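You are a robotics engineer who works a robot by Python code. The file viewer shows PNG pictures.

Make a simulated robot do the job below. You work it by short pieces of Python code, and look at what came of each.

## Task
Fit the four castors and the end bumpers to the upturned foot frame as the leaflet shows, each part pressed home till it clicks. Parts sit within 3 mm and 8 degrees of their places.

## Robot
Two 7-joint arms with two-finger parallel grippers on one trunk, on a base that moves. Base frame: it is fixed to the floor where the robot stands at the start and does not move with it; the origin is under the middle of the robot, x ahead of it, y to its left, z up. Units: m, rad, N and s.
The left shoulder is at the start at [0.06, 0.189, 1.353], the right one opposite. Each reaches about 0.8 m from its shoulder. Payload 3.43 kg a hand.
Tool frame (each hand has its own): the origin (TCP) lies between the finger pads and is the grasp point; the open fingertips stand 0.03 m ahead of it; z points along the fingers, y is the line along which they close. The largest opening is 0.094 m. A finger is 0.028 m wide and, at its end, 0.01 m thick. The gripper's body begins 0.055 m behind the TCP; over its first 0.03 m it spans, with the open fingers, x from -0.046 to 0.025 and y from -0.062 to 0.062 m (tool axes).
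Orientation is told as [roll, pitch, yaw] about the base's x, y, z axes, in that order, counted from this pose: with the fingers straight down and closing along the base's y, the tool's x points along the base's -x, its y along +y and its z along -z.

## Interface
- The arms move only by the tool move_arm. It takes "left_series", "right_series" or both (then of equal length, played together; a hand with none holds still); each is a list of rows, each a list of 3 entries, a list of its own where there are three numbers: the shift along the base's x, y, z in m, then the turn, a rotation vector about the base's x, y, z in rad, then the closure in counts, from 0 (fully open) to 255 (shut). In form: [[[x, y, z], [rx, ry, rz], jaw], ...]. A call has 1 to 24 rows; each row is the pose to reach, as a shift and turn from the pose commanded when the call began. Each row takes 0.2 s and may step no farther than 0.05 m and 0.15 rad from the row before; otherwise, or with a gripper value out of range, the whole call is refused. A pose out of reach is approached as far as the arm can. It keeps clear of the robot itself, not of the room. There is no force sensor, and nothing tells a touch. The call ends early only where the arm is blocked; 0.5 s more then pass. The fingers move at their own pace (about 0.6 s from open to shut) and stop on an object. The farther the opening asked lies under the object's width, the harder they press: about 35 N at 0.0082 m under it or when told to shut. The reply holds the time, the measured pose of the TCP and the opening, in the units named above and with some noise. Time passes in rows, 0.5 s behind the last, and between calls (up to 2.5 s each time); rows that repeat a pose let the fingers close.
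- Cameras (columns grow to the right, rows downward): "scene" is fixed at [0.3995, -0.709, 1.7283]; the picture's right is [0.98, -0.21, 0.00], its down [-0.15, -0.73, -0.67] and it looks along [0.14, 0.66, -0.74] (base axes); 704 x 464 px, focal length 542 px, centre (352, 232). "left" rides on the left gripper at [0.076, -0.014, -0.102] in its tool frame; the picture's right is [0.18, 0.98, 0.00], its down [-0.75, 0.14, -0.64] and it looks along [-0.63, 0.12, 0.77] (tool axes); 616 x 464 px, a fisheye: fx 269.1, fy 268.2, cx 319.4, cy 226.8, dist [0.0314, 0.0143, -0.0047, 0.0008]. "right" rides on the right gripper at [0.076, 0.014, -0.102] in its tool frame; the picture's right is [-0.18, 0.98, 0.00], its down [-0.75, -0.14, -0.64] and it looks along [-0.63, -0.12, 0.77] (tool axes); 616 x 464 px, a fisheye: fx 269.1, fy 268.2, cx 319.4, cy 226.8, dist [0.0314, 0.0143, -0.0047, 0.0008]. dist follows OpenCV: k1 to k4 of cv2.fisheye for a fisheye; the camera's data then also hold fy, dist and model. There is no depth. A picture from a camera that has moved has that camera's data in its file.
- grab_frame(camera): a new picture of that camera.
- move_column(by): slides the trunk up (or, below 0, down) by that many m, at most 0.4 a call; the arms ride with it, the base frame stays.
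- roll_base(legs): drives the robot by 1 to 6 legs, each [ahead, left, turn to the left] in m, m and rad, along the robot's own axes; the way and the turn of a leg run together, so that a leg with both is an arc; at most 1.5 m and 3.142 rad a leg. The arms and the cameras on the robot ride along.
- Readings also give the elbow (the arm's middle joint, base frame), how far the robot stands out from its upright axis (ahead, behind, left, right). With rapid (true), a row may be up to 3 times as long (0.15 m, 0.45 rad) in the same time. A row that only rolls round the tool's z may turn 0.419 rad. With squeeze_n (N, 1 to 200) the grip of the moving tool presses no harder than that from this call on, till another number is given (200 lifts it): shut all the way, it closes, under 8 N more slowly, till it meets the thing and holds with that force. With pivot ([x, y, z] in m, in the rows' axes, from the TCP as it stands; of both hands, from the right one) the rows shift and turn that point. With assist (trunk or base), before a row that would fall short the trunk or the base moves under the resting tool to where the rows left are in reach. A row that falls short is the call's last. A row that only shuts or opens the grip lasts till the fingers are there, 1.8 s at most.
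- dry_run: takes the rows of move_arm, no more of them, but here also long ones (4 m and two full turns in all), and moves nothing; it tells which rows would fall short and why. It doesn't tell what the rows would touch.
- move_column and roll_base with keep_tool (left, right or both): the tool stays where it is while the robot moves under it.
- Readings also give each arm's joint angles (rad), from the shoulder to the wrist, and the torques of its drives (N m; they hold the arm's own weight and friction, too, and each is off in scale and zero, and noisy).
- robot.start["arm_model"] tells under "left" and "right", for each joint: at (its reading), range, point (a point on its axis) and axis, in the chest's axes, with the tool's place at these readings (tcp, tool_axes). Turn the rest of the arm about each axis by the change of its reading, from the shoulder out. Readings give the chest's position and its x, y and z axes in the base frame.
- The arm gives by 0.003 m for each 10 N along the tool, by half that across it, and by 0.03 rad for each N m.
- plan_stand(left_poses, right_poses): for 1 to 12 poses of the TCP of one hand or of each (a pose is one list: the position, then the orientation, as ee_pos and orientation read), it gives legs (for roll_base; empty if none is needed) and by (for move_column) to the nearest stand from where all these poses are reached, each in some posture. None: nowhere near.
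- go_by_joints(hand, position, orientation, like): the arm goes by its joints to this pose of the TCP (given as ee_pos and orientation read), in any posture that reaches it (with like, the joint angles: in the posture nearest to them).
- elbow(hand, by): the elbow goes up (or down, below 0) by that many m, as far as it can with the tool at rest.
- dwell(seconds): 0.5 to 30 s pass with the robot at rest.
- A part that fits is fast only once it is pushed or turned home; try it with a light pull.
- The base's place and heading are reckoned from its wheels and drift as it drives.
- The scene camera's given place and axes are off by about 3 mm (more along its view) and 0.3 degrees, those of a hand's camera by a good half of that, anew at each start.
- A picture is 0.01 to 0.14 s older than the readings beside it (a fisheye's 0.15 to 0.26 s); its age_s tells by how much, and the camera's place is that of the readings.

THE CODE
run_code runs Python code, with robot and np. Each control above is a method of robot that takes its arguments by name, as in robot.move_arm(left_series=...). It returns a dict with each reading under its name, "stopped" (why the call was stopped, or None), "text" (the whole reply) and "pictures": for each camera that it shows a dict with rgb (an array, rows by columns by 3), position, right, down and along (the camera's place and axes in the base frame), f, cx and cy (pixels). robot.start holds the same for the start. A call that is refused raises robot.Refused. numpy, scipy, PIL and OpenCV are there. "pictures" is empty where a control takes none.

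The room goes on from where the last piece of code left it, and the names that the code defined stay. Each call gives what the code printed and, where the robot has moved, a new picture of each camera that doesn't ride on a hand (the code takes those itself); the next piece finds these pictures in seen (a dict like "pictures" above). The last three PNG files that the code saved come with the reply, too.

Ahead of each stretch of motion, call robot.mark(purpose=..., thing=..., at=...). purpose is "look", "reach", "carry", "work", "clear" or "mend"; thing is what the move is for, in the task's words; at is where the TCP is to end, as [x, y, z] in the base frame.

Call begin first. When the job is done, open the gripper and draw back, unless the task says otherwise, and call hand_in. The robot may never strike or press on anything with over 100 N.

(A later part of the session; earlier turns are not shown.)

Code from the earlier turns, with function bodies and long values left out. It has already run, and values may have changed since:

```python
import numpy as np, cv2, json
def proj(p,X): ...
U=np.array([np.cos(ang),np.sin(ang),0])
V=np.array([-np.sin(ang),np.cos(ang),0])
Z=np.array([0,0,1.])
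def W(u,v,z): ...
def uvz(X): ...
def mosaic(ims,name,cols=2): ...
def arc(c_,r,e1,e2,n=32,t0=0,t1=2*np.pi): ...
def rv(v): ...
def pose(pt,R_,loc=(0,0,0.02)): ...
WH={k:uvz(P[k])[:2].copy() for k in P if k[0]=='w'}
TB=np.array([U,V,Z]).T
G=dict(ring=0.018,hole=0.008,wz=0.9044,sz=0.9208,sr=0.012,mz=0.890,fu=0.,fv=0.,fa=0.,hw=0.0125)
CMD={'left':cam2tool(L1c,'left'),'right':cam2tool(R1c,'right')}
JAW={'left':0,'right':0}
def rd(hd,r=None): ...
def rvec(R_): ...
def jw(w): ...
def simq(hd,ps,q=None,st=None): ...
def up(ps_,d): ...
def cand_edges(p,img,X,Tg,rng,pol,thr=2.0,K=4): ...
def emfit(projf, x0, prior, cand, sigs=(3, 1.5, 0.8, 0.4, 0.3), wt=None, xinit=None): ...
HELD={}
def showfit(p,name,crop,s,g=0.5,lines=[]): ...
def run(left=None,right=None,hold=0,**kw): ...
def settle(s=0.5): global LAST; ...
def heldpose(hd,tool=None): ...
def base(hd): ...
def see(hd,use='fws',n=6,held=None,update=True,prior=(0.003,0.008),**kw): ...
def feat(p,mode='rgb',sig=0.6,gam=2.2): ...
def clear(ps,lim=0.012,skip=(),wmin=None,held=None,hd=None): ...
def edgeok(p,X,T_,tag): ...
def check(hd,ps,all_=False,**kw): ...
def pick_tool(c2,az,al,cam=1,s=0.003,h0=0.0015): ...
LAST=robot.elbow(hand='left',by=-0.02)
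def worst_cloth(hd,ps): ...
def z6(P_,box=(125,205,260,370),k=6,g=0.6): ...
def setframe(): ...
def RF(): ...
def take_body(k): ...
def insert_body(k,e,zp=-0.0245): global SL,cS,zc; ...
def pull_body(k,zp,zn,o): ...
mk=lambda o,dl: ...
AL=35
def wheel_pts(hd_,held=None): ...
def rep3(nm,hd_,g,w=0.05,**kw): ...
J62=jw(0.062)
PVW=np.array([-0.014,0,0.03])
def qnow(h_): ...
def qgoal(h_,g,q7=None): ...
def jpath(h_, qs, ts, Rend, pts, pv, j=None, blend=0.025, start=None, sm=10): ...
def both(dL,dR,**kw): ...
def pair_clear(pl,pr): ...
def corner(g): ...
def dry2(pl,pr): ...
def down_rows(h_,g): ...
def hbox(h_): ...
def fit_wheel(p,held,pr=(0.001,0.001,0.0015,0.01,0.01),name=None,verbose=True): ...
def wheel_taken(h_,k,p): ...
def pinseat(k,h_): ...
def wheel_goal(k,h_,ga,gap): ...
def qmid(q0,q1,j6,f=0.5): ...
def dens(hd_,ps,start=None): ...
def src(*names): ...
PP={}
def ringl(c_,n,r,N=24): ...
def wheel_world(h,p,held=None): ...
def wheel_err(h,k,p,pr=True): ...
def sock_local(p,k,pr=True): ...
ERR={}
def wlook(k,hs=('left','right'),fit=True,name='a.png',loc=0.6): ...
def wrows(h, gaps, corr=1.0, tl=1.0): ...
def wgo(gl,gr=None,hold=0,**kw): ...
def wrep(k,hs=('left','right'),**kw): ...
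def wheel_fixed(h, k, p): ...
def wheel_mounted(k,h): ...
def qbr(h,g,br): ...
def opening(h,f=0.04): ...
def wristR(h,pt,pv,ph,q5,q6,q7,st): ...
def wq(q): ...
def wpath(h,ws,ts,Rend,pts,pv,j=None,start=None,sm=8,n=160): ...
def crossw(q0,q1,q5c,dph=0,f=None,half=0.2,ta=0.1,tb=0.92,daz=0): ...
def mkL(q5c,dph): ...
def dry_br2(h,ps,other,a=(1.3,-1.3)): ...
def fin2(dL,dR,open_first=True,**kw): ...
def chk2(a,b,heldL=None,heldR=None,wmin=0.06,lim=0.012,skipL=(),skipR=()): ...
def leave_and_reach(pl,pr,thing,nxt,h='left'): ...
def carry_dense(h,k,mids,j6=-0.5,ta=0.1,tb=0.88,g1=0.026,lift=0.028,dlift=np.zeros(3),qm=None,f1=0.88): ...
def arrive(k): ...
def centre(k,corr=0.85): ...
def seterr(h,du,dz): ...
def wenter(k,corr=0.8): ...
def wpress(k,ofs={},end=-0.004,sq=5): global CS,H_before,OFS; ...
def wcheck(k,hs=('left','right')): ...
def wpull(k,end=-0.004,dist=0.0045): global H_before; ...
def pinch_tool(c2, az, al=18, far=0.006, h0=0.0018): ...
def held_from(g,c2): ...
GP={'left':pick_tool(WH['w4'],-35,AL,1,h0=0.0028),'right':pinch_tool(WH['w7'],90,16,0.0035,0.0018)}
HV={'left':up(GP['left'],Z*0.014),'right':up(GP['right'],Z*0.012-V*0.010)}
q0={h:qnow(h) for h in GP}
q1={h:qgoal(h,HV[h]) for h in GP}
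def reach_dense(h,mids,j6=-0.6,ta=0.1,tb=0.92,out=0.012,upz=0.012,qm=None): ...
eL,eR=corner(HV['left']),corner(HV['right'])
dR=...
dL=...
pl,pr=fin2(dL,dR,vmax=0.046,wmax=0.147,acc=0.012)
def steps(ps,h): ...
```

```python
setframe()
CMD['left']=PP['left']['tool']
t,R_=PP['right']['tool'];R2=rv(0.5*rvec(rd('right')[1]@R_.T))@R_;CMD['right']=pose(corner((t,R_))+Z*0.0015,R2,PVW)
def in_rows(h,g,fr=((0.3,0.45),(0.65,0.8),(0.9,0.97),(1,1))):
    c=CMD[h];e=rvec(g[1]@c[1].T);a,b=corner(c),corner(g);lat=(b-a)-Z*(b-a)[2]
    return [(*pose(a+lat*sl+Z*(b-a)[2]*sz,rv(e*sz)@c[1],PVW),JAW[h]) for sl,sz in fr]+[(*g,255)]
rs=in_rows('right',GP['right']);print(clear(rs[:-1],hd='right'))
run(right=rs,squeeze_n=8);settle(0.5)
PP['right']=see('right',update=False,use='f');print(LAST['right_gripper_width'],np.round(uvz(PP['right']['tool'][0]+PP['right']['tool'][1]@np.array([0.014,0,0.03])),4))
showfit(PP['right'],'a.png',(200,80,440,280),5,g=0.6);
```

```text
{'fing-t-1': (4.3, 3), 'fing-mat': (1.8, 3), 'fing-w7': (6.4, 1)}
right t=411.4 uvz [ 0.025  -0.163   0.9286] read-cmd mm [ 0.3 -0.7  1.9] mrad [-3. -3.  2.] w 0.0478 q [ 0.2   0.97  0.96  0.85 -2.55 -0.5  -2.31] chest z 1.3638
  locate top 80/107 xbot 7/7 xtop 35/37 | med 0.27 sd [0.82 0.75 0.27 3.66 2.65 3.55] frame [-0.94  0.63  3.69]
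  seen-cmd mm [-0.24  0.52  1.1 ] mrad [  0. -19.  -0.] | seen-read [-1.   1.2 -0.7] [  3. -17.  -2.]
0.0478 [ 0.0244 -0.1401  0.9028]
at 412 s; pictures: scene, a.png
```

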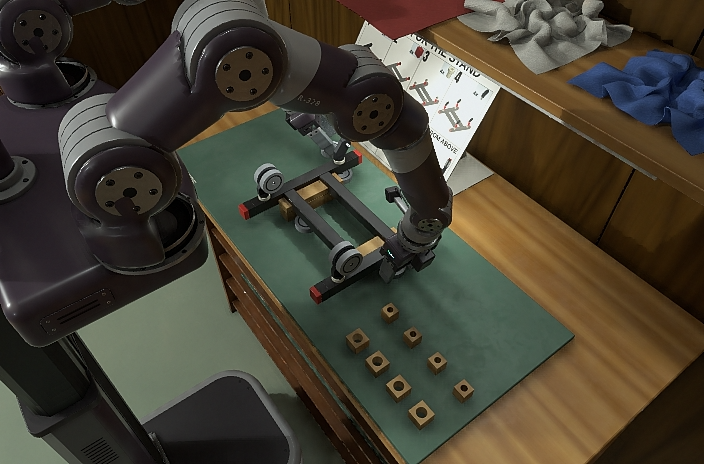

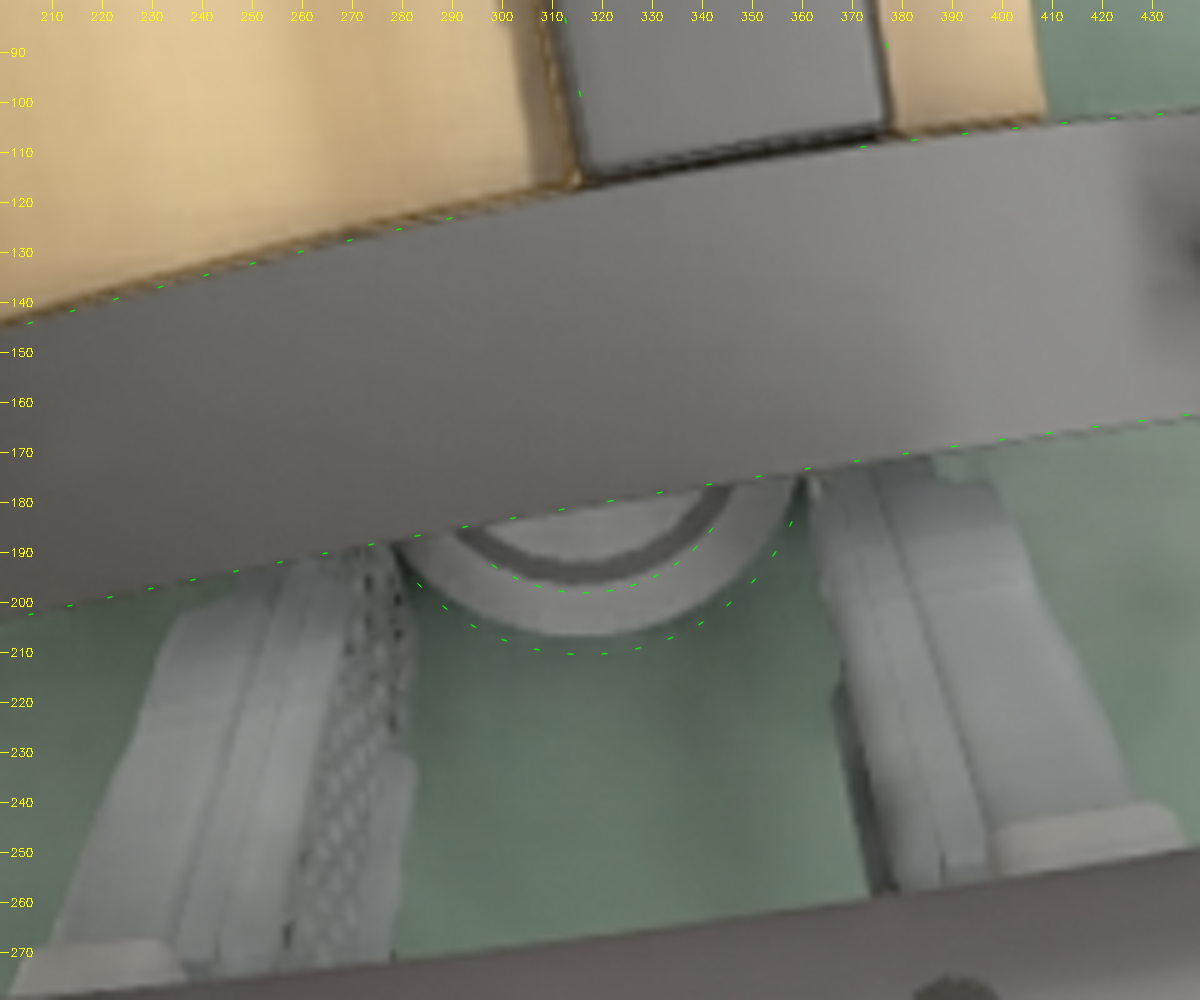

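```python
c=CMD['right'];robot.mark(purpose='work',thing='wheel lying under the right tube',at=list(map(float,c[0]-V*0.026)))
run(right=[(c[0]-V*d,c[1],255) for d in(0.004,0.012,0.02,0.0248,0.026)]);settle(0.5)
def find_wheel(p,k,guess,pr=0.004):
    img=feat(p)
    def pts(y):
        L_=[arc(W(guess[0]+y[0],guess[1]+y[1],G['wz']),r,U,V,48) for r in(G['ring'],G['wr'])];return np.concatenate([l[0] for l in L_]),np.concatenate([l[1] for l in L_])
    y=np.zeros(2);pol=np.r_[np.full(48,2),np.zeros(48)]
    for rng,sg in((8,(4,2.5,1.5,0.8)),(2,(0.8,0.5,0.35))):
        X,T_=pts(y);v=edgeok(p,X,T_,np.array(['w9']*96,dtype=object));cand=cand_edges(p,img,X[v],T_[v],rng,pol[v]);y,w,r_,sd,sc=emfit(lambda y:proj(p,pts(y)[0][v]),np.zeros(2),(pr,pr),cand,sg,xinit=y)
    WH[k]=np.array(guess)+y;print('  wheel',k,np.round(WH[k],4),'moved from guess',np.round(y*1e3,1),(w>0.5).sum(),len(w))
p=PP['right']=see('right',update=False,use='f');print(LAST['right_gripper_width'])
find_wheel(p,'w7',(0.0246,-0.168));showfit(p,'a.png',(200,80,440,280),5,g=0.6);
```

```text
right t=413.2 uvz [ 0.0266 -0.1876  0.9269] read-cmd mm [1.9 0.7 0.2] mrad [-3. -2. -2.] w 0.0479 q [ 0.26  0.99  0.93  0.83 -2.58 -0.52 -2.33] chest z 1.3637
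  locate hold 7/8 top 88/111 xtop 20/20 | med 0.23 sd [0.45 0.64 0.35 3.06 2.8  2.47] frame [-0.89  0.23  4.54]
  seen-cmd mm [ 0.12  1.93 -2.16] mrad [2. 7. 1.] | seen-read [-1.5  0.9 -2.4] [8. 8. 2.]
0.0479
  wheel w7 [ 0.0251 -0.165 ] moved from guess [0.5 3. ] 69 80
at 414 s; pictures: scene, a.png
```

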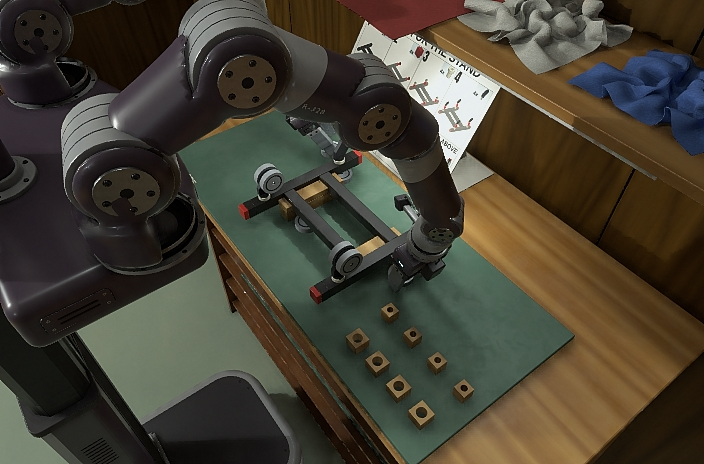

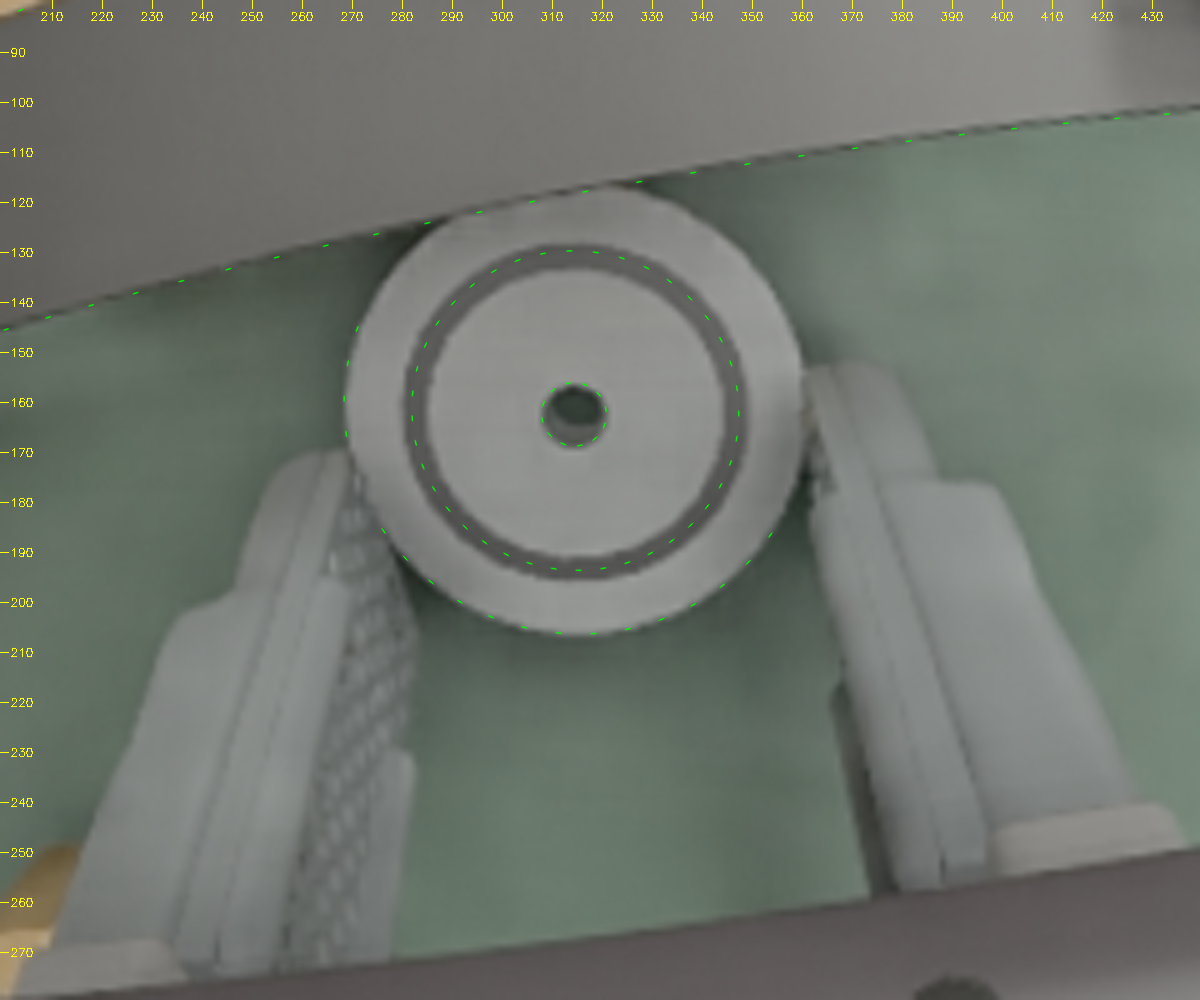

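```python
setframe();CMD['right']=pose(0.5*(corner(PP['right']['tool'])+corner(rd('right'))),rv(0.5*rvec(rd('right')[1]@PP['right']['tool'][1].T))@PP['right']['tool'][1],PVW)
GP['right']=pick_tool(WH['w7'],90,AL,1,h0=0.003);HV['right']=up(GP['right'],Z*0.007-V*0.004)
def regrip_rows(h):
    c=CMD[h];a,b=corner(c),corner(HV[h]);e=rvec(HV[h][1]@c[1].T)
    return [(*c,J62)]+[(*pose(a+(b-a)*f+Z*(b-a)[2]*(fz-f),rv(e*fr)@c[1],PVW),J62) for f,fz,fr in((0.08,0.4,0.15),(0.35,0.85,0.48),(0.7,1,0.8),(0.93,1,0.96),(1,1,1))]
rs=regrip_rows('right');print(steps(rs,'right'));check('right',rs)
robot.mark(purpose='reach',thing='wheel drawn out from under the right tube',at=list(map(float,GP['right'][0])))
run(right=rs);settle(0.5)
p=PP['right']=see('right',update=False);showfit(p,'a.png',(200,80,440,280),5,g=0.6);
```

```text
(np.float64(0.004688210693986621), np.float64(0.11013314288748477))
right rows 6 q_end [ 0.38  1.17  0.77  0.8  -2.34 -0.84 -2.62] maxerr 0.0000 0.000 {} {'fing-mat': (0.7, 0), 'fing-w7': (6.5, 0), 'fing-t-1': (7.6, 5)} | every row is in reach
right t=415.6 uvz [ 0.0253 -0.1794  0.9356] read-cmd mm [ 0.2 -1.7  0.8] mrad [-2. -7.  0.] w 0.0619 q [ 0.38  1.12  0.88  0.7  -2.36 -0.86 -2.6 ] chest z 1.3637
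  locate bot 60/60 top 98/119 w7 51/52 w7o 18/18 xbot 9/9 xtop 44/44 | med 0.20 sd [0.11 0.12 0.22 2.77 2.42 2.85] frame [-1.    1.36  4.39]
  seen-cmd mm [-0.71  0.59  0.06] mrad [  7. -17.  -3.] | seen-read [-1.3  2.2 -0.9] [  9. -10.  -3.]
at 416 s; pictures: scene, a.png
```

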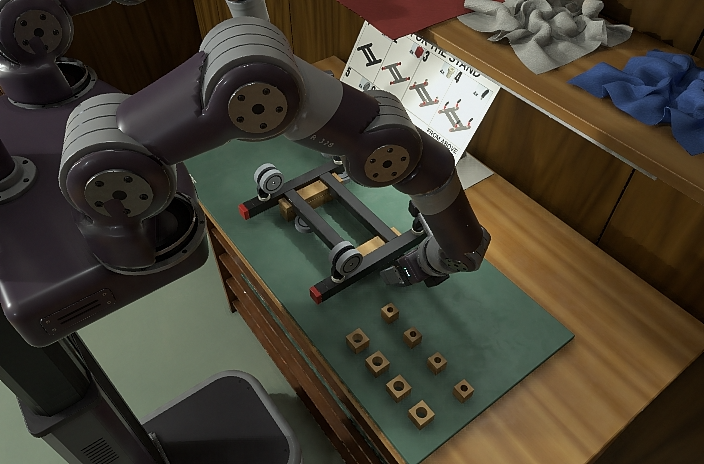

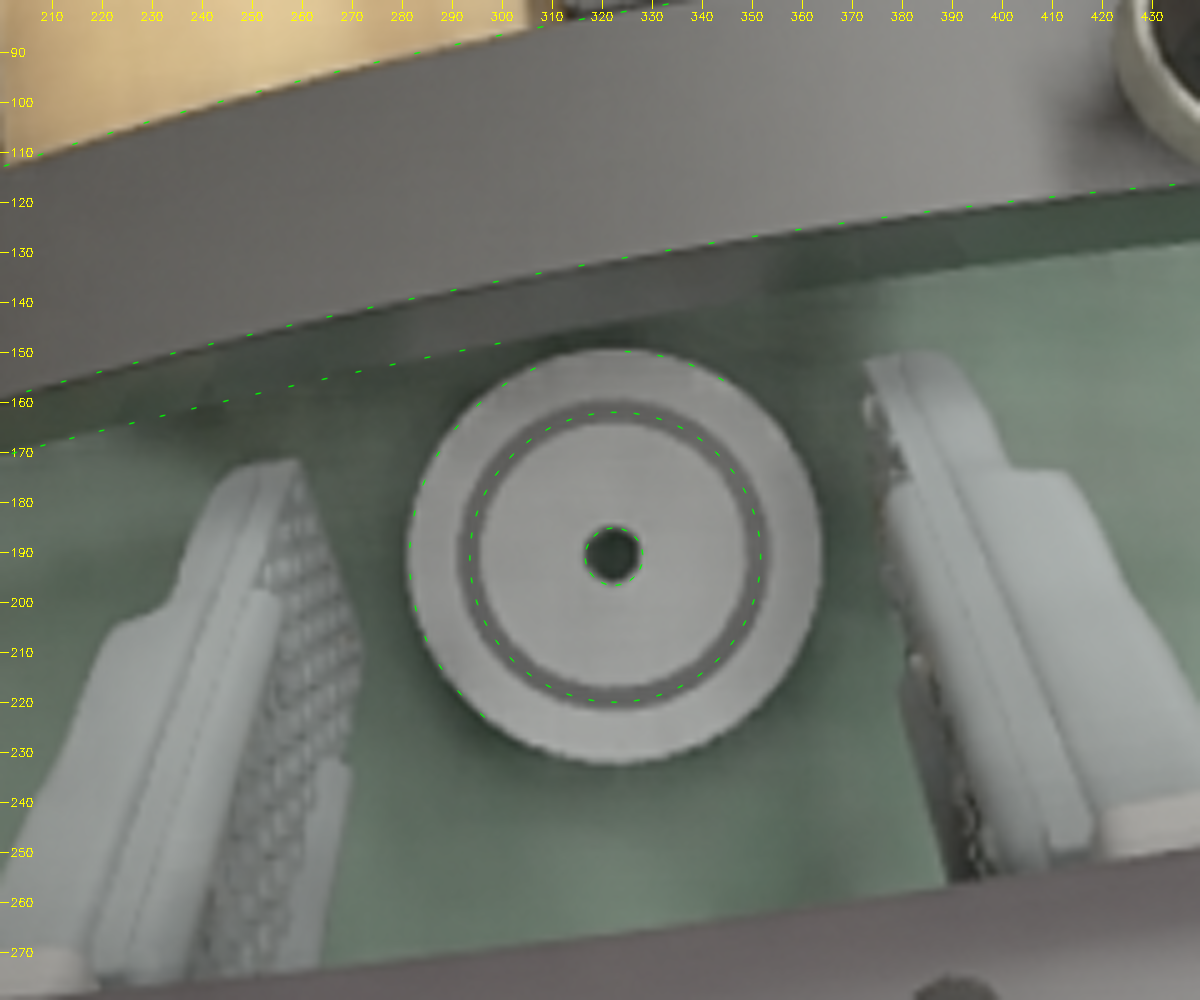

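```python
def blend_cmd(h,f=0.5):
    t,R_=PP[h]['tool'];CMD[h]=pose(corner((t,R_)),rv(f*rvec(rd(h)[1]@R_.T))@R_,PVW)
setframe();blend_cmd('right',0.6)
PP['left']=see('left',update=False);blend_cmd('left',0.3)
run(left=down_rows('left',GP['left']),right=down_rows('right',GP['right']),squeeze_n=200)
settle(0.5)
for h,k in(('left','w4'),('right','w7')):
    PP[h]=see(h,update=False);print(LAST[h+'_gripper_width']);wheel_taken(h,k,PP[h])
mosaic([z6(PP[h],(120,300,230,410),4.5,0.6) for h in('left','right')],'a.png',2)
```

```text
locate bot 23/23 top 45/53 w4 52/52 w4o 20/20 w5 7/7 w5o 6/6 w6 24/24 xbot 25/30 xtop 60/77 | med 0.25 sd [0.12 0.09 0.29 1.75 2.42 0.95] frame [-1.1   0.21  2.15]
  seen-cmd mm [-0.19 -0.55 -0.07] mrad [ 1.  0. -0.] | seen-read [-1.3  1.7  0.6] [-2. -3. -3.]
left t=418.2 uvz [0.1287 0.2247 0.9277] read-cmd mm [ 1.3 -2.   0.1] mrad [4. 1. 3.] w 0.0485 q [ 0.13  1.43  0.12  1.41 -0.98 -0.48 -2.87] chest z 1.3637
right t=418.2 uvz [ 0.0265 -0.1756  0.9284] read-cmd mm [ 1.4 -1.8  0.6] mrad [-5.  3.  1.] w 0.0477 q [ 0.37  1.15  0.87  0.68 -2.37 -0.86 -2.58] chest z 1.3637
  locate bot 23/23 top 46/59 w4 52/52 w4o 15/15 w5 6/6 w5o 5/6 w6 24/24 xbot 12/12 xtop 40/54 | med 0.23 sd [0.09 0.08 0.27 1.78 2.3  1.01] frame [-1.38  0.11  1.52]
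  seen-cmd mm [ 0.14 -0.24 -0.37] mrad [ 3. -2.  2.] | seen-read [-1.2  1.6 -0.5] [-1. -3. -1.]
0.0485
  wheel fit [ 0.11 -0.    1.08  0.24 -1.67] sd [0.04 0.05 0.2  9.6  9.31] 98 98 | corner over inner face 1.1, behind centre 2.6, y -0.1
  locate bot 58/58 top 96/123 w7 41/52 w7o 9/12 xbot 9/9 xtop 43/43 | med 0.20 sd [0.1  0.1  0.21 2.36 2.36 2.61] frame [-1.2   1.72  5.39]
  seen-cmd mm [-0.09  0.46  0.16] mrad [  2. -12.  -3.] | seen-read [-1.8  2.2 -0.5] [  6. -15.  -4.]
0.0477
  wheel fit [-0.28 -0.21 -1.08  6.74  8.11] sd [0.05 0.05 0.22 9.66 9.38] 96 98 | corner over inner face 4.0, behind centre 2.9, y -0.2
at 419 s; pictures: scene, a.png
```

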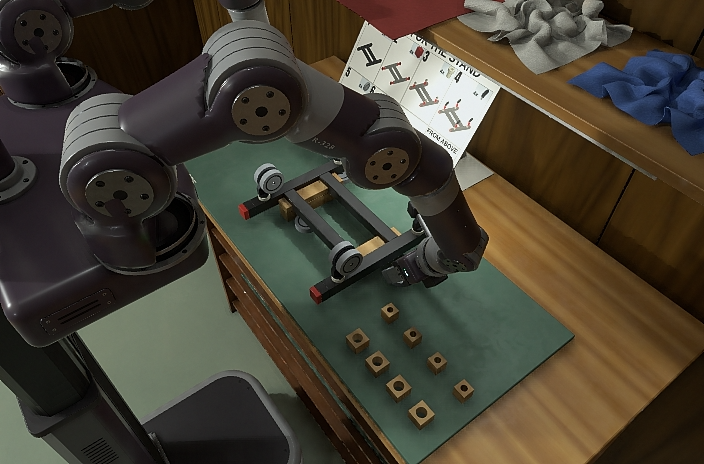

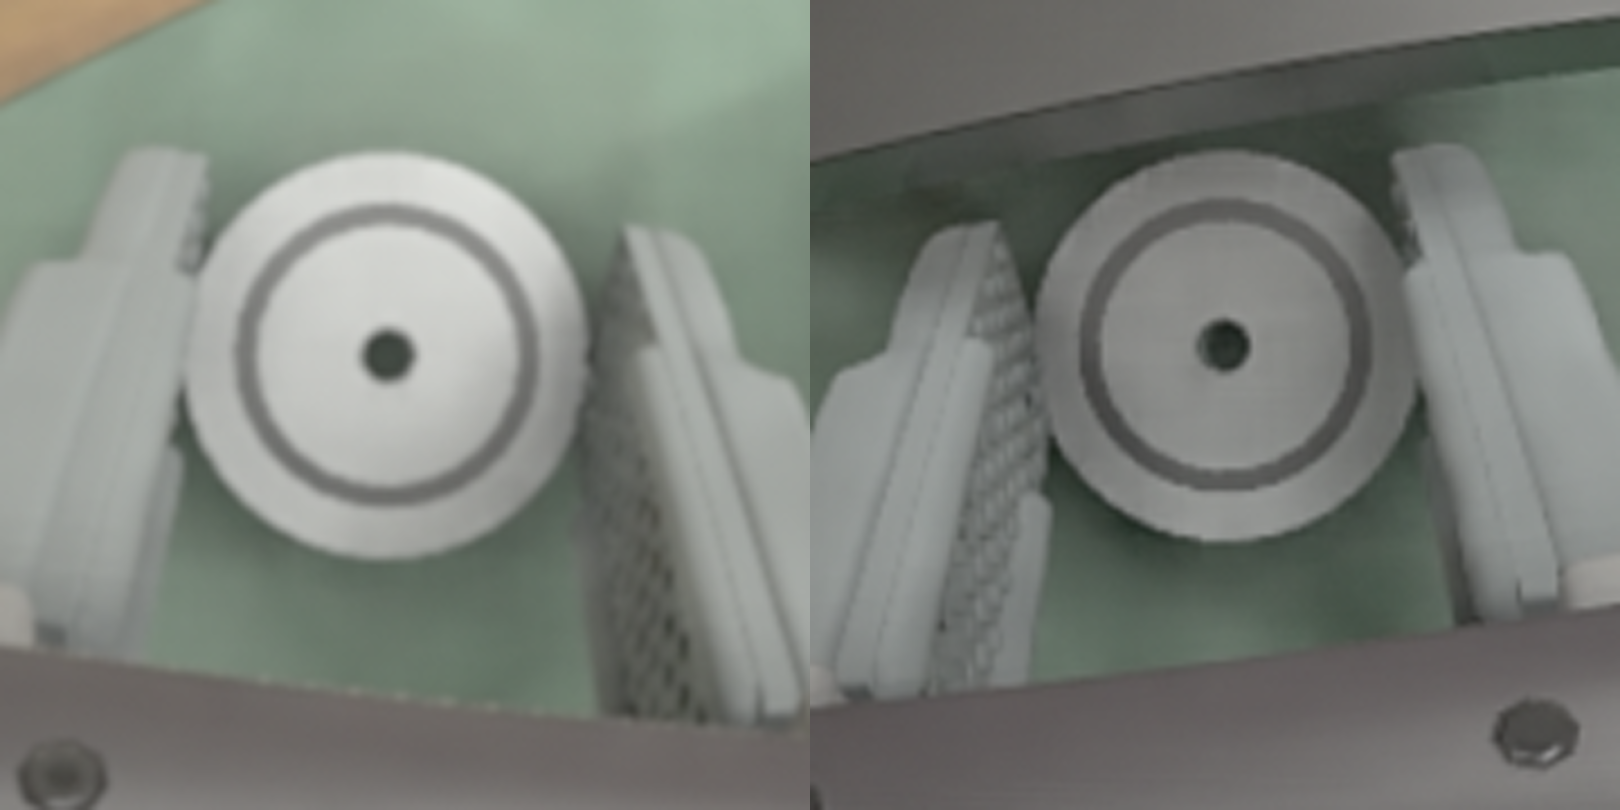

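```python
setframe()
def square(h):
    c_,R_=HELD[h];z=R_[:,2].copy();z[1]*=0.3;z/=np.linalg.norm(z);y=np.array([0,1.0,0]);y-=z*(y@z);y/=np.linalg.norm(y);HELD[h]=(c_+R_[:,2]*0.012-z*0.012,np.array([np.cross(y,z),y,z]).T)
for h in('left','right'): square(h)
GM={h:wheel_goal('FR',h,19,0.018) for h in('left','right')}
q0={h:qnow(h) for h in GM};q1={h:qgoal(h,GM[h]) for h in GM};print({h:np.round(q1[h],2) for h in GM})
dL=carry_dense('left','FR',[(0.24,W(0.075,0.2,0.975)),(0.4,W(0.03,0.12,1.01)),(0.6,W(0.045,-0.01,1.015)),(0.77,W(0.09,-0.078,1.0))],j6=-0.7,dlift=-U*0.012,g1=0.021,ta=0.05,tb=0.9,f1=0.9)
dR=carry_dense('right','FR',[(0.35,W(0.04,-0.195,0.965)),(0.65,W(0.085,-0.19,0.99))],j6=-0.95,g1=0.028,lift=0.02,dlift=-V*0.016,ta=0.08)
pl,pr=both(dL,dR,vmax=0.044,wmax=0.147);chk2(pl,pr,wheel_pts('left'),wheel_pts('right'),wmin=0.048,lim=0.015);print(worst_cloth('left',pl),steps(pl,'left'),steps(pr,'right'))
for i,(p,o) in enumerate(zip(pl,simq('left',pl))): print(i,np.round(uvz(heldpose('left',p[:2])[0]),3),np.round(p[1][:,2]@TB,2),np.round(o[0],2),np.round(uvz(heldpose('right',pr[i][:2])[0]),3))
```

```text
{'left': array([-0.31,  1.37,  0.4 ,  0.89, -1.39, -0.82,  0.17]), 'right': array([ 0.46,  1.49,  0.3 ,  0.74, -2.09, -1.24,  0.23])}
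left 24 [-0.31  1.45  0.18  1.07 -1.35 -0.83  0.12] err 0.0000 {'cloth': 0.033} {'fing-mat': (9.9, 0), 'held-mat': (8.7, 0), 'cam-mFLp': (6.3, 17), 'cam-mFLa': (11.5, 19), 'held-mFRa': (12.4, 23)} 
   lag {'fing-mat': (3.5, 0), 'held-mat': (2.3, 0), 'cam-mFLp': (4.1, 47), 'cam-mFLa': (11.4, 51), 'held-mFRa': (12.6, 63)}
right 24 [ 0.46  1.53  0.21  0.81 -2.09 -1.23  0.22] err 0.0000 {} {'fing-t-1': (10.5, 0), 'fing-mat': (11.1, 0), 'held-t-1': (11.1, 0), 'held-mat': (6.9, 0), 'held-mFRa': (11.5, 23), 'held-mFRc': (13.6, 23)} 
   lag {'fing-t-1': (7.9, 0), 'fing-mat': (4.2, 0), 'held-mat': (0.0, 0), 'held-t-1': (9.9, 4), 'held-mFRa': (11.8, 63), 'held-mFRc': (14.0, 63)}
arm-arm 0.052 at 23, hand-hand 0.051
every row is in reach
[32, 36, 34, 40, 50, 55, 65, 68, 70, 69, 70, 63, 62, 59, 54, 53, 42, 40, 34, 35, 34, 29, 34, 35] (np.float64(0.029813111978590382), np.float64(0.11719735686131853)) (np.float64(0.014529491656427375), np.float64(0.1432396213424089))
0 [0.132 0.222 0.901] [ 0.47 -0.33 -0.82] [ 0.14  1.36  0.21  1.37 -1.   -0.49 -2.85] [ 0.024 -0.172  0.899]
1 [0.127 0.222 0.912] [ 0.47 -0.35 -0.81] [ 0.15  1.29  0.28  1.37 -1.02 -0.51 -2.79] [ 0.025 -0.181  0.911]
2 [0.121 0.221 0.925] [ 0.48 -0.37 -0.8 ] [ 0.17  1.24  0.33  1.4  -1.04 -0.55 -2.7 ] [ 0.026 -0.183  0.92 ]
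3 [0.107 0.218 0.941] [ 0.48 -0.4  -0.78] [ 0.2   1.16  0.37  1.46 -1.05 -0.6  -2.62] [ 0.028 -0.186  0.929]
4 [0.09  0.212 0.959] [ 0.48 -0.43 -0.76] [ 0.21  1.09  0.42  1.54 -1.04 -0.66 -2.55] [ 0.03  -0.188  0.939]
5 [0.076 0.201 0.974] [ 0.48 -0.46 -0.74] [ 0.21  1.03  0.45  1.61 -1.04 -0.7  -2.46] [ 0.033 -0.19   0.948]
6 [0.065 0.184 0.986] [ 0.48 -0.5  -0.73] [ 0.2   0.99  0.47  1.66 -1.03 -0.75 -2.36] [ 0.035 -0.192  0.956]
7 [0.052 0.163 0.998] [ 0.47 -0.53 -0.71] [ 0.16  0.95  0.49  1.71 -1.   -0.79 -2.27] [ 0.038 -0.194  0.962]
8 [0.039 0.139 1.006] [ 0.46 -0.56 -0.69] [ 0.12  0.92  0.52  1.75 -0.97 -0.84 -2.17] [ 0.042 -0.196  0.967]
9 [0.029 0.117 1.01 ] [ 0.45 -0.59 -0.67] [ 0.08  0.91  0.53  1.77 -0.94 -0.88 -2.06] [ 0.047 -0.197  0.972]
10 [0.024 0.091 1.012] [ 0.44 -0.62 -0.65] [ 0.02  0.93  0.54  1.77 -0.92 -0.91 -1.94] [ 0.053 -0.197  0.976]
11 [0.026 0.061 1.013] [ 0.42 -0.65 -0.64] [-0.06  0.95  0.52  1.75 -0.89 -0.92 -1.78] [ 0.059 -0.197  0.981]
12 [0.032 0.03  1.014] [ 0.4  -0.67 -0.63] [-0.13  0.97  0.5   1.71 -0.88 -0.92 -1.61] [ 0.066 -0.196  0.984]
13 [0.04  0.003 1.015] [ 0.38 -0.69 -0.62] [-0.19  1.01  0.46  1.66 -0.88 -0.9  -1.43] [ 0.073 -0.195  0.987]
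14 [ 0.049 -0.018  1.015] [ 0.36 -0.71 -0.61] [-0.23  1.05  0.43  1.61 -0.91 -0.88 -1.24] [ 0.079 -0.193  0.989]
15 [ 0.06  -0.037  1.012] [ 0.34 -0.73 -0.6 ] [-0.26  1.1   0.38  1.54 -0.95 -0.86 -1.05] [ 0.084 -0.191  0.99 ]
16 [ 0.072 -0.055  1.007] [ 0.32 -0.75 -0.59] [-0.28  1.17  0.34  1.46 -1.01 -0.84 -0.85] [ 0.089 -0.188  0.99 ]
17 [ 0.084 -0.07   1.003] [ 0.29 -0.76 -0.58] [-0.3   1.24  0.29  1.38 -1.08 -0.83 -0.64] [ 0.094 -0.183  0.99 ]
18 [ 0.093 -0.082  0.999] [ 0.26 -0.78 -0.57] [-0.3   1.3   0.25  1.3  -1.15 -0.82 -0.44] [ 0.1   -0.178  0.99 ]
19 [ 0.102 -0.091  0.996] [ 0.24 -0.79 -0.56] [-0.31  1.36  0.2   1.23 -1.22 -0.82 -0.24] [ 0.105 -0.172  0.991]
20 [ 0.108 -0.098  0.993] [ 0.22 -0.8  -0.55] [-0.31  1.41  0.18  1.16 -1.28 -0.82 -0.09] [ 0.109 -0.167  0.991]
21 [ 0.111 -0.102  0.991] [ 0.2  -0.81 -0.55] [-0.31  1.44  0.17  1.12 -1.32 -0.82  0.03] [ 0.111 -0.163  0.991]
22 [ 0.112 -0.104  0.99 ] [ 0.19 -0.82 -0.54] [-0.31  1.45  0.17  1.09 -1.35 -0.83  0.09] [ 0.113 -0.159  0.99 ]
23 [ 0.112 -0.106  0.988] [ 0.19 -0.82 -0.54] [-0.31  1.45  0.18  1.07 -1.35 -0.83  0.12] [ 0.112 -0.152  0.988]
at 419 s; pictures: scene
```

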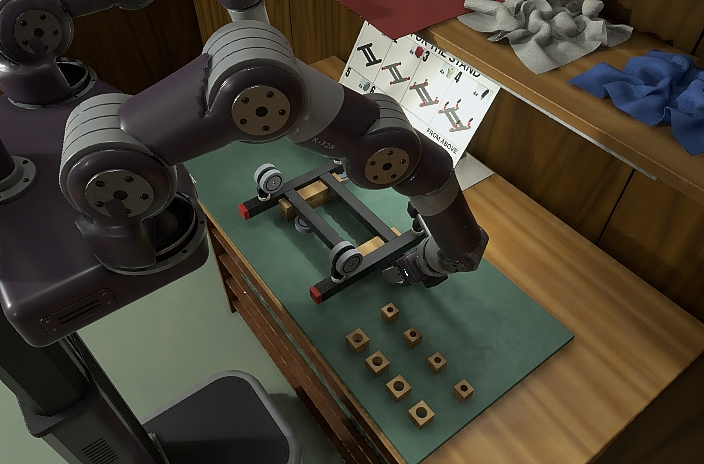

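```python
dL=carry_dense('left','FR',[(0.22,W(0.075,0.195,0.978)),(0.37,W(0.03,0.11,1.012)),(0.58,W(0.04,-0.03,1.02)),(0.76,W(0.085,-0.093,1.003))],j6=-0.7,dlift=-U*0.012,g1=0.02,ta=0.05,tb=0.9,f1=0.9)
pl,pr=both(dL,dR,vmax=0.044,wmax=0.147);chk2(pl,pr,wheel_pts('left'),wheel_pts('right'),wmin=0.048,lim=0.018);print(worst_cloth('left',pl),steps(pl,'left'),steps(pr,'right'))
```

```text
left 24 [-0.31  1.45  0.18  1.06 -1.35 -0.83  0.12] err 0.0000 {'cloth': 0.033} {'fing-mat': (9.6, 0), 'held-mat': (8.5, 0), 'held-mFLp': (15.0, 7), 'held-mFRa': (11.6, 20), 'held-mFRc': (15.2, 23), 'held-msFR': (17.6, 23)} 
   lag {'fing-mat': (3.4, 0), 'held-mat': (2.2, 0), 'held-mFLp': (11.9, 19), 'held-mFRa': (11.7, 53), 'cam-mFLa': (17.8, 52), 'held-mFRc': (15.3, 63), 'held-msFR': (17.8, 63)}
right 24 [ 0.46  1.53  0.21  0.81 -2.09 -1.23  0.22] err 0.0000 {} {'fing-t-1': (10.5, 0), 'fing-mat': (11.1, 0), 'held-t-1': (11.1, 0), 'held-mat': (6.9, 0), 'held-mFRa': (11.5, 23), 'held-msFR': (16.5, 23), 'held-mFRp': (17.2, 23), 'held-mFRc': (13.6, 23)} 
   lag {'fing-t-1': (7.9, 0), 'fing-mat': (4.2, 0), 'held-t-1': (9.9, 4), 'held-mat': (0.0, 0), 'held-mFRa': (11.8, 63), 'held-mFRc': (14.0, 63), 'held-msFR': (16.9, 63), 'held-mFRp': (17.6, 63)}
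arm-arm 0.052 at 23, hand-hand 0.051
every row is in reach
[32, 36, 35, 44, 56, 61, 65, 68, 70, 66, 72, 66, 72, 68, 63, 59, 50, 41, 41, 35, 34, 29, 34, 35] (np.float64(0.030457685112505715), np.float64(0.11711960970246259)) (np.float64(0.014529491656427375), np.float64(0.1432396213424089))
at 419 s; pictures: scene
```

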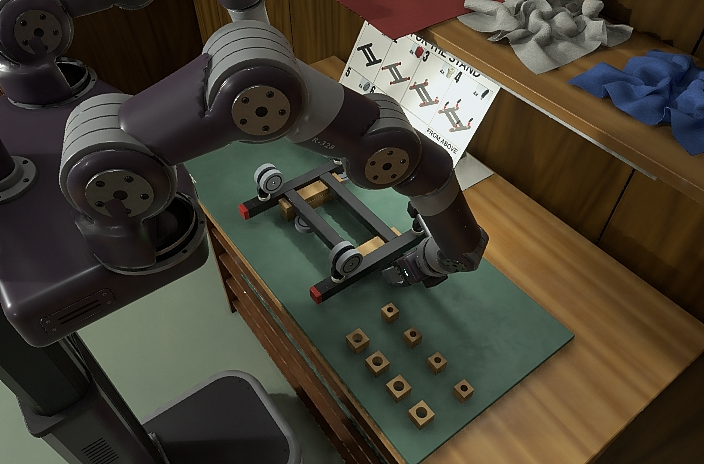

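```python
robot.mark(purpose='carry',thing='two wheels to the far-right castor',at=list(map(float,GM['left'][0])))
run(left=pl,right=pr);settle(0.5);arrive('FR')
```

```text
left t=424.7 uvz [ 0.1113 -0.0739  0.9958] read-cmd mm [ 2.3 -1.8  0.1] mrad [ 1.  0. -1.] w 0.0485 q [-0.31  1.56 -0.08  1.24 -1.33 -0.84  0.08] chest z 1.3626
right t=424.7 uvz [ 0.1102 -0.193   0.9968] read-cmd mm [ 1.  -4.1  1.2] mrad [ 4. -3. -3.] w 0.0477 q [ 0.47  1.49  0.28  0.78 -2.09 -1.24  0.22] chest z 1.3626
  locate bot 17/17 top 82/114 xbot 5/10 xtop 41/54 | med 0.23 sd [0.75 1.04 0.18 1.58 1.52 4.11] frame [-0.94  0.62  3.94]
  seen-cmd mm [-0.31 -0.97 -0.66] mrad [ 0. -1. -1.] | seen-read [-1.6  0.4  1.1] [-1. -1.  0.]
  wheel fit [ 0.1   0.07 -0.45 -0.02  0.41] sd [0.04 0.05 0.21 4.95 4.91] 91 98 | corner over inner face 1.6, behind centre 2.5, y -0.0
  locate bot 33/34 top 127/147 xbot 6/9 xtop 86/97 | med 0.22 sd [0.92 1.07 0.22 1.23 0.82 4.31] frame [-0.88  0.7   4.12]
  seen-cmd mm [-1.01 -1.38  2.21] mrad [ 3. -1.  2.] | seen-read [-1.8  1.8 -0.4] [-0.  2.  5.]
  wheel fit [-0.3   0.29  0.65  0.33 -0.22] sd [0.07 0.13 0.33 4.99 4.98] 27 100 | corner over inner face 3.4, behind centre 3.2, y 0.1
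  seen-cmd mm [-0.22 -0.92 -0.71] mrad [ 0. -1. -1.] | seen-read [-1.5  0.5  1.1] [-1. -1.  0.]
  wheel fit [ 0.    0.01  0.01 -0.01  0.13] sd [0.04 0.05 0.2  2.99 2.98] 91 98 | corner over inner face 1.6, behind centre 2.5, y -0.0
  socket local [-0.88  0.02  0.51] dr 0.06 34 48
  => left du -0.40 dz -0.61 gap 16.34 tilt [ 1.  0. -2.] w 0.0485
  seen-cmd mm [-0.92 -1.13  2.18] mrad [ 4. -2.  2.] | seen-read [-1.7  2.  -0.4] [-0.  2.  5.]
  wheel fit [ 0.02  0.07  0.3   0.09 -0.07] sd [0.06 0.14 0.31 3.   3.  ] 26 98 | corner over inner face 3.1, behind centre 3.1, y 0.2
  socket local [-1.24 -0.01  0.45] dr 0.41 42 48
  => right du -1.52 dz 1.85 gap 20.48 tilt [4. 0. 1.] w 0.0477
at 425 s; pictures: scene, a.png
```

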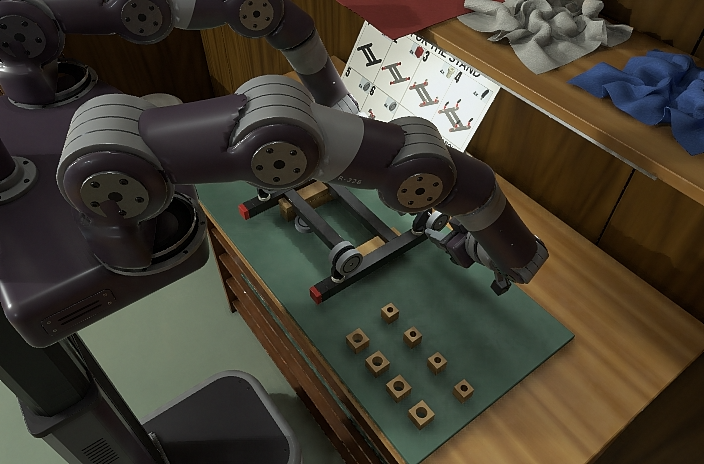

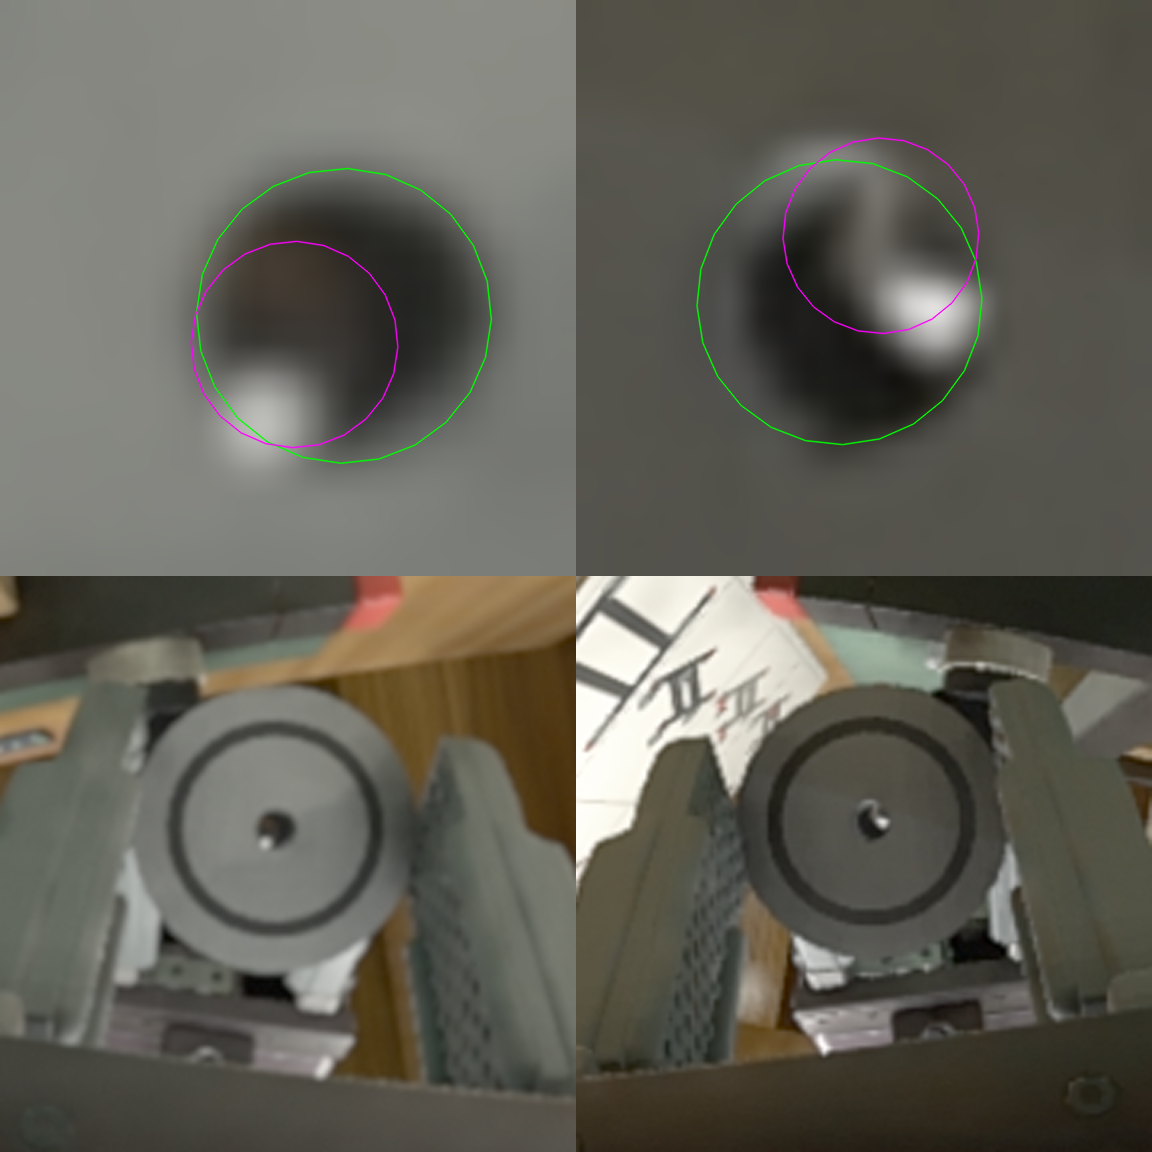

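```python
_sl=sock_local
def sock_local(p,k,pr=True):
    d=_sl(p,k,pr);return RF()[:,0]*(d@RF()[:,0])
def centre(k,corr=0.85):
    hs=tuple(h for h in('left','right') if h in HELD)
    run(**{h:wrows(h,[max(0.0137,ERR[h][0]@ERR[h][2]*0.5+0.0068),0.0139,0.0135],corr=corr,tl=0.7) for h in hs});settle(0.5);wlook(k,hs,loc=0.85)
seterr('left',0.4,-0.6);seterr('right',-0.3,1.7)
centre('FR',0.8)
```

```text
left t=426.0 uvz [ 0.1108 -0.0741  0.9959] read-cmd mm [ 2.1  0.8 -0.3] mrad [ 2.  0. -2.] w 0.0485 q [-0.32  1.56 -0.08  1.24 -1.33 -0.83  0.08] chest z 1.3626
right t=426.0 uvz [ 0.1105 -0.1857  0.996 ] read-cmd mm [ 1.2 -3.7  1.7] mrad [ 6. -3. -0.] w 0.0477 q [ 0.46  1.48  0.28  0.78 -2.08 -1.23  0.21] chest z 1.3626
  seen-cmd mm [ 0.11  0.   -0.69] mrad [ 2.  1. -3.] | seen-read [-2.  -0.9 -0.4] [ 0.  1. -1.]
  wheel fit [ 0.03  0.03 -0.07  0.08  0.19] sd [0.04 0.05 0.2  2.99 2.98] 93 98 | corner over inner face 1.7, behind centre 2.5, y 0.0
  socket local [-1.09  0.02  0.4 ] dr -0.13 31 48
  => left du 0.41 dz -0.09 gap 14.18 tilt [ 2. -0. -4.] w 0.0485
  seen-cmd mm [ 1.73 -1.13  1.45] mrad [ 6. -0.  6.] | seen-read [ 0.6  2.5 -0.4] [-0.  3.  8.]
  wheel fit [ 0.06 -0.05  0.19  0.05  0.  ] sd [0.06 0.11 0.29 3.   3.  ] 28 100 | corner over inner face 2.9, behind centre 3.1, y 0.1
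  socket local [-0.06 -0.    0.4 ] dr -0.32 39 48
  => right du 1.65 dz -0.12 gap 13.68 tilt [ 4. -0.  5.] w 0.0477
at 427 s; pictures: scene, a.png
```

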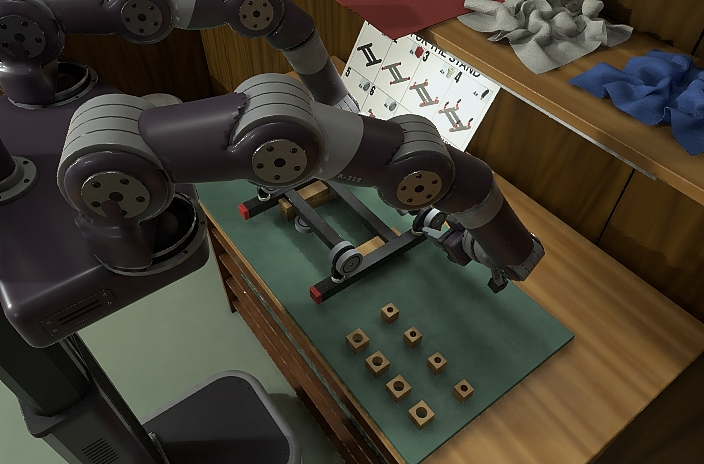

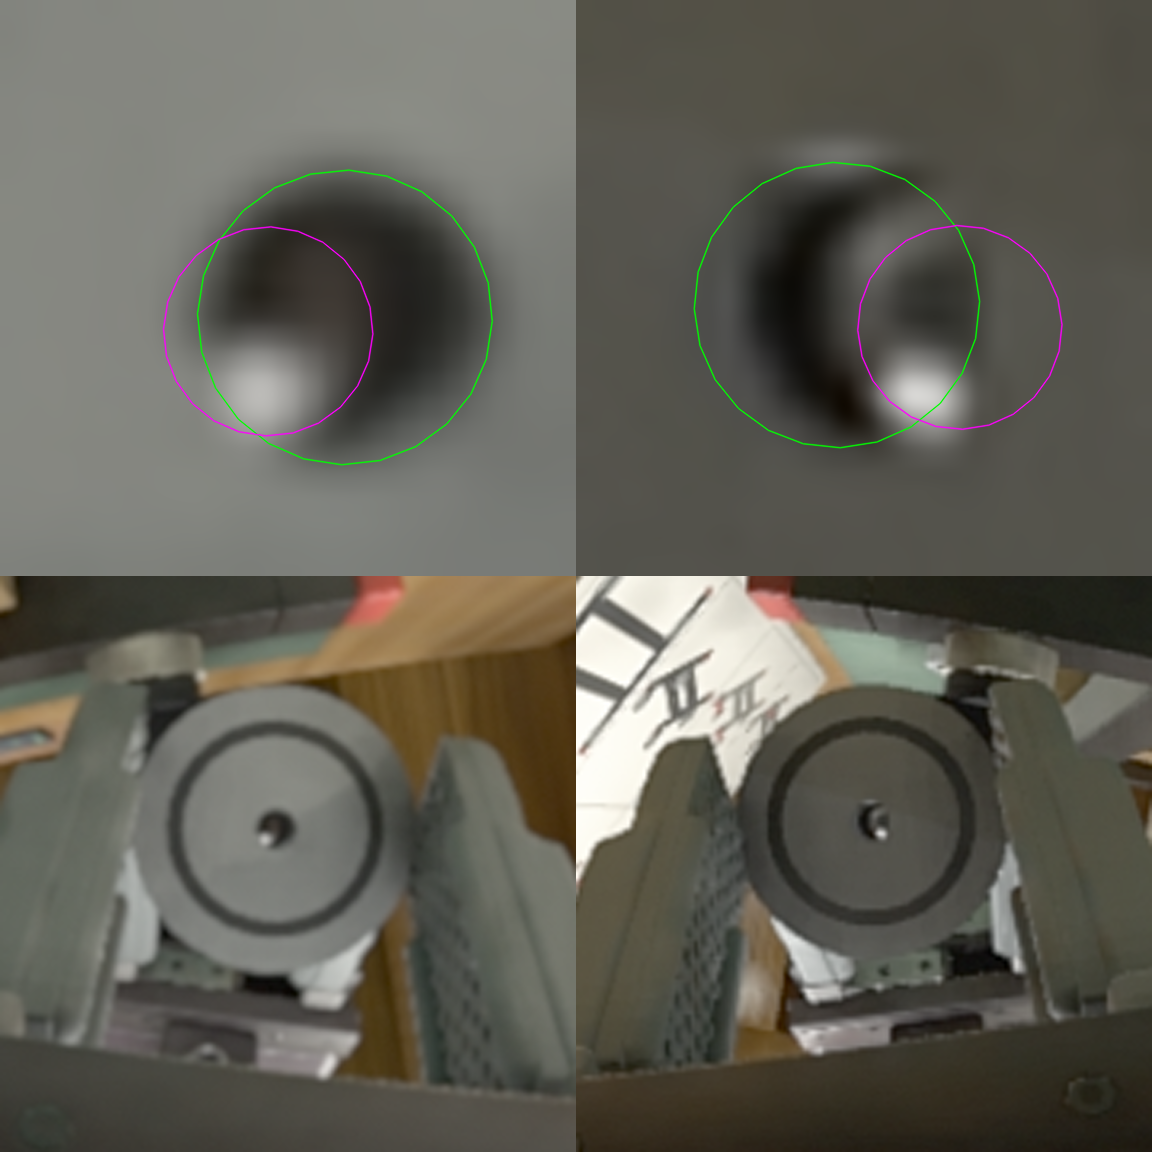

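```python
def wenter(k,corr=0.8):
    hs=tuple(h for h in('left','right') if h in HELD)
    for h in hs: base(h)
    robot.mark(purpose='work',thing='wheels onto the axle pins of the castor',at=list(map(float,wrows(hs[0],[0.0])[0][0])))
    run(**{h:wrows(h,[min(0.013,ERR[h][0]@ERR[h][2]-0.0005),0.0118,0.0102,0.0085,0.007],corr=corr,tl=0.3) for h in hs});settle(0.5);wrep(k,hs,loc=0.85)
seterr('left',0.3,0.0);seterr('right',1.2,0.3)
wenter('FR',0.9)
```

```text
left t=427.9 uvz [ 0.1091 -0.0816  0.9965] read-cmd mm [0.8 0.5 0.4] mrad [ 5.  1. -2.] w 0.0485 q [-0.33  1.56 -0.08  1.24 -1.31 -0.82  0.09] chest z 1.3626
right t=427.9 uvz [ 0.1087 -0.1785  0.9961] read-cmd mm [ 0.5 -3.3  2. ] mrad [ 4. -4.  0.] w 0.0477 q [ 0.44  1.46  0.3   0.81 -2.06 -1.21  0.2 ] chest z 1.3626
   defl uvz mm [-1.4 -0.6  0.6] mrad [3. 1. 2.] w 0.0485 dtau [-1.2 -1.2 -1.  -0.9  0.1 -0.7 -0. ]
left F [ 0.4 -2.9  1.3]
   defl uvz mm [-0.6  0.6  0.3] mrad [-2.  1.  5.] w 0.0477 dtau [ 0.2 -0.4 -0.2  0.2  0.2 -0.3 -0. ]
right F [-1.  -0.3  1.7]
  seen-cmd mm [-0.95  0.64  0.  ] mrad [ 5.  0. -3.] | seen-read [-1.7  0.3 -0.3] [-0. -1. -2.]
  wheel fit [-0.02 -0.01 -0.05  0.08  0.16] sd [0.04 0.05 0.19 2.99 2.98] 96 98 | corner over inner face 1.7, behind centre 2.5, y -0.0
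  socket local [-1.13  0.02  0.46] dr -0.05 42 48
  => left du -0.71 dz 0.54 gap 7.67 tilt [ 5.  0. -1.] w 0.0485
  seen-cmd mm [1.03 0.5  2.08] mrad [7. 1. 7.] | seen-read [ 0.6  3.6 -0.1] [2. 4. 4.]
  wheel fit [ 0.   -0.02 -0.12  0.05 -0.  ] sd [0.06 0.13 0.3  3.   3.  ] 28 98 | corner over inner face 3.0, behind centre 3.1, y 0.1
  socket local [-0.08 -0.    0.22] dr -0.39 41 48
  => right du 0.12 dz 0.25 gap 5.04 tilt [ 3. -0.  6.] w 0.0477
at 428 s; pictures: scene, a.png
```

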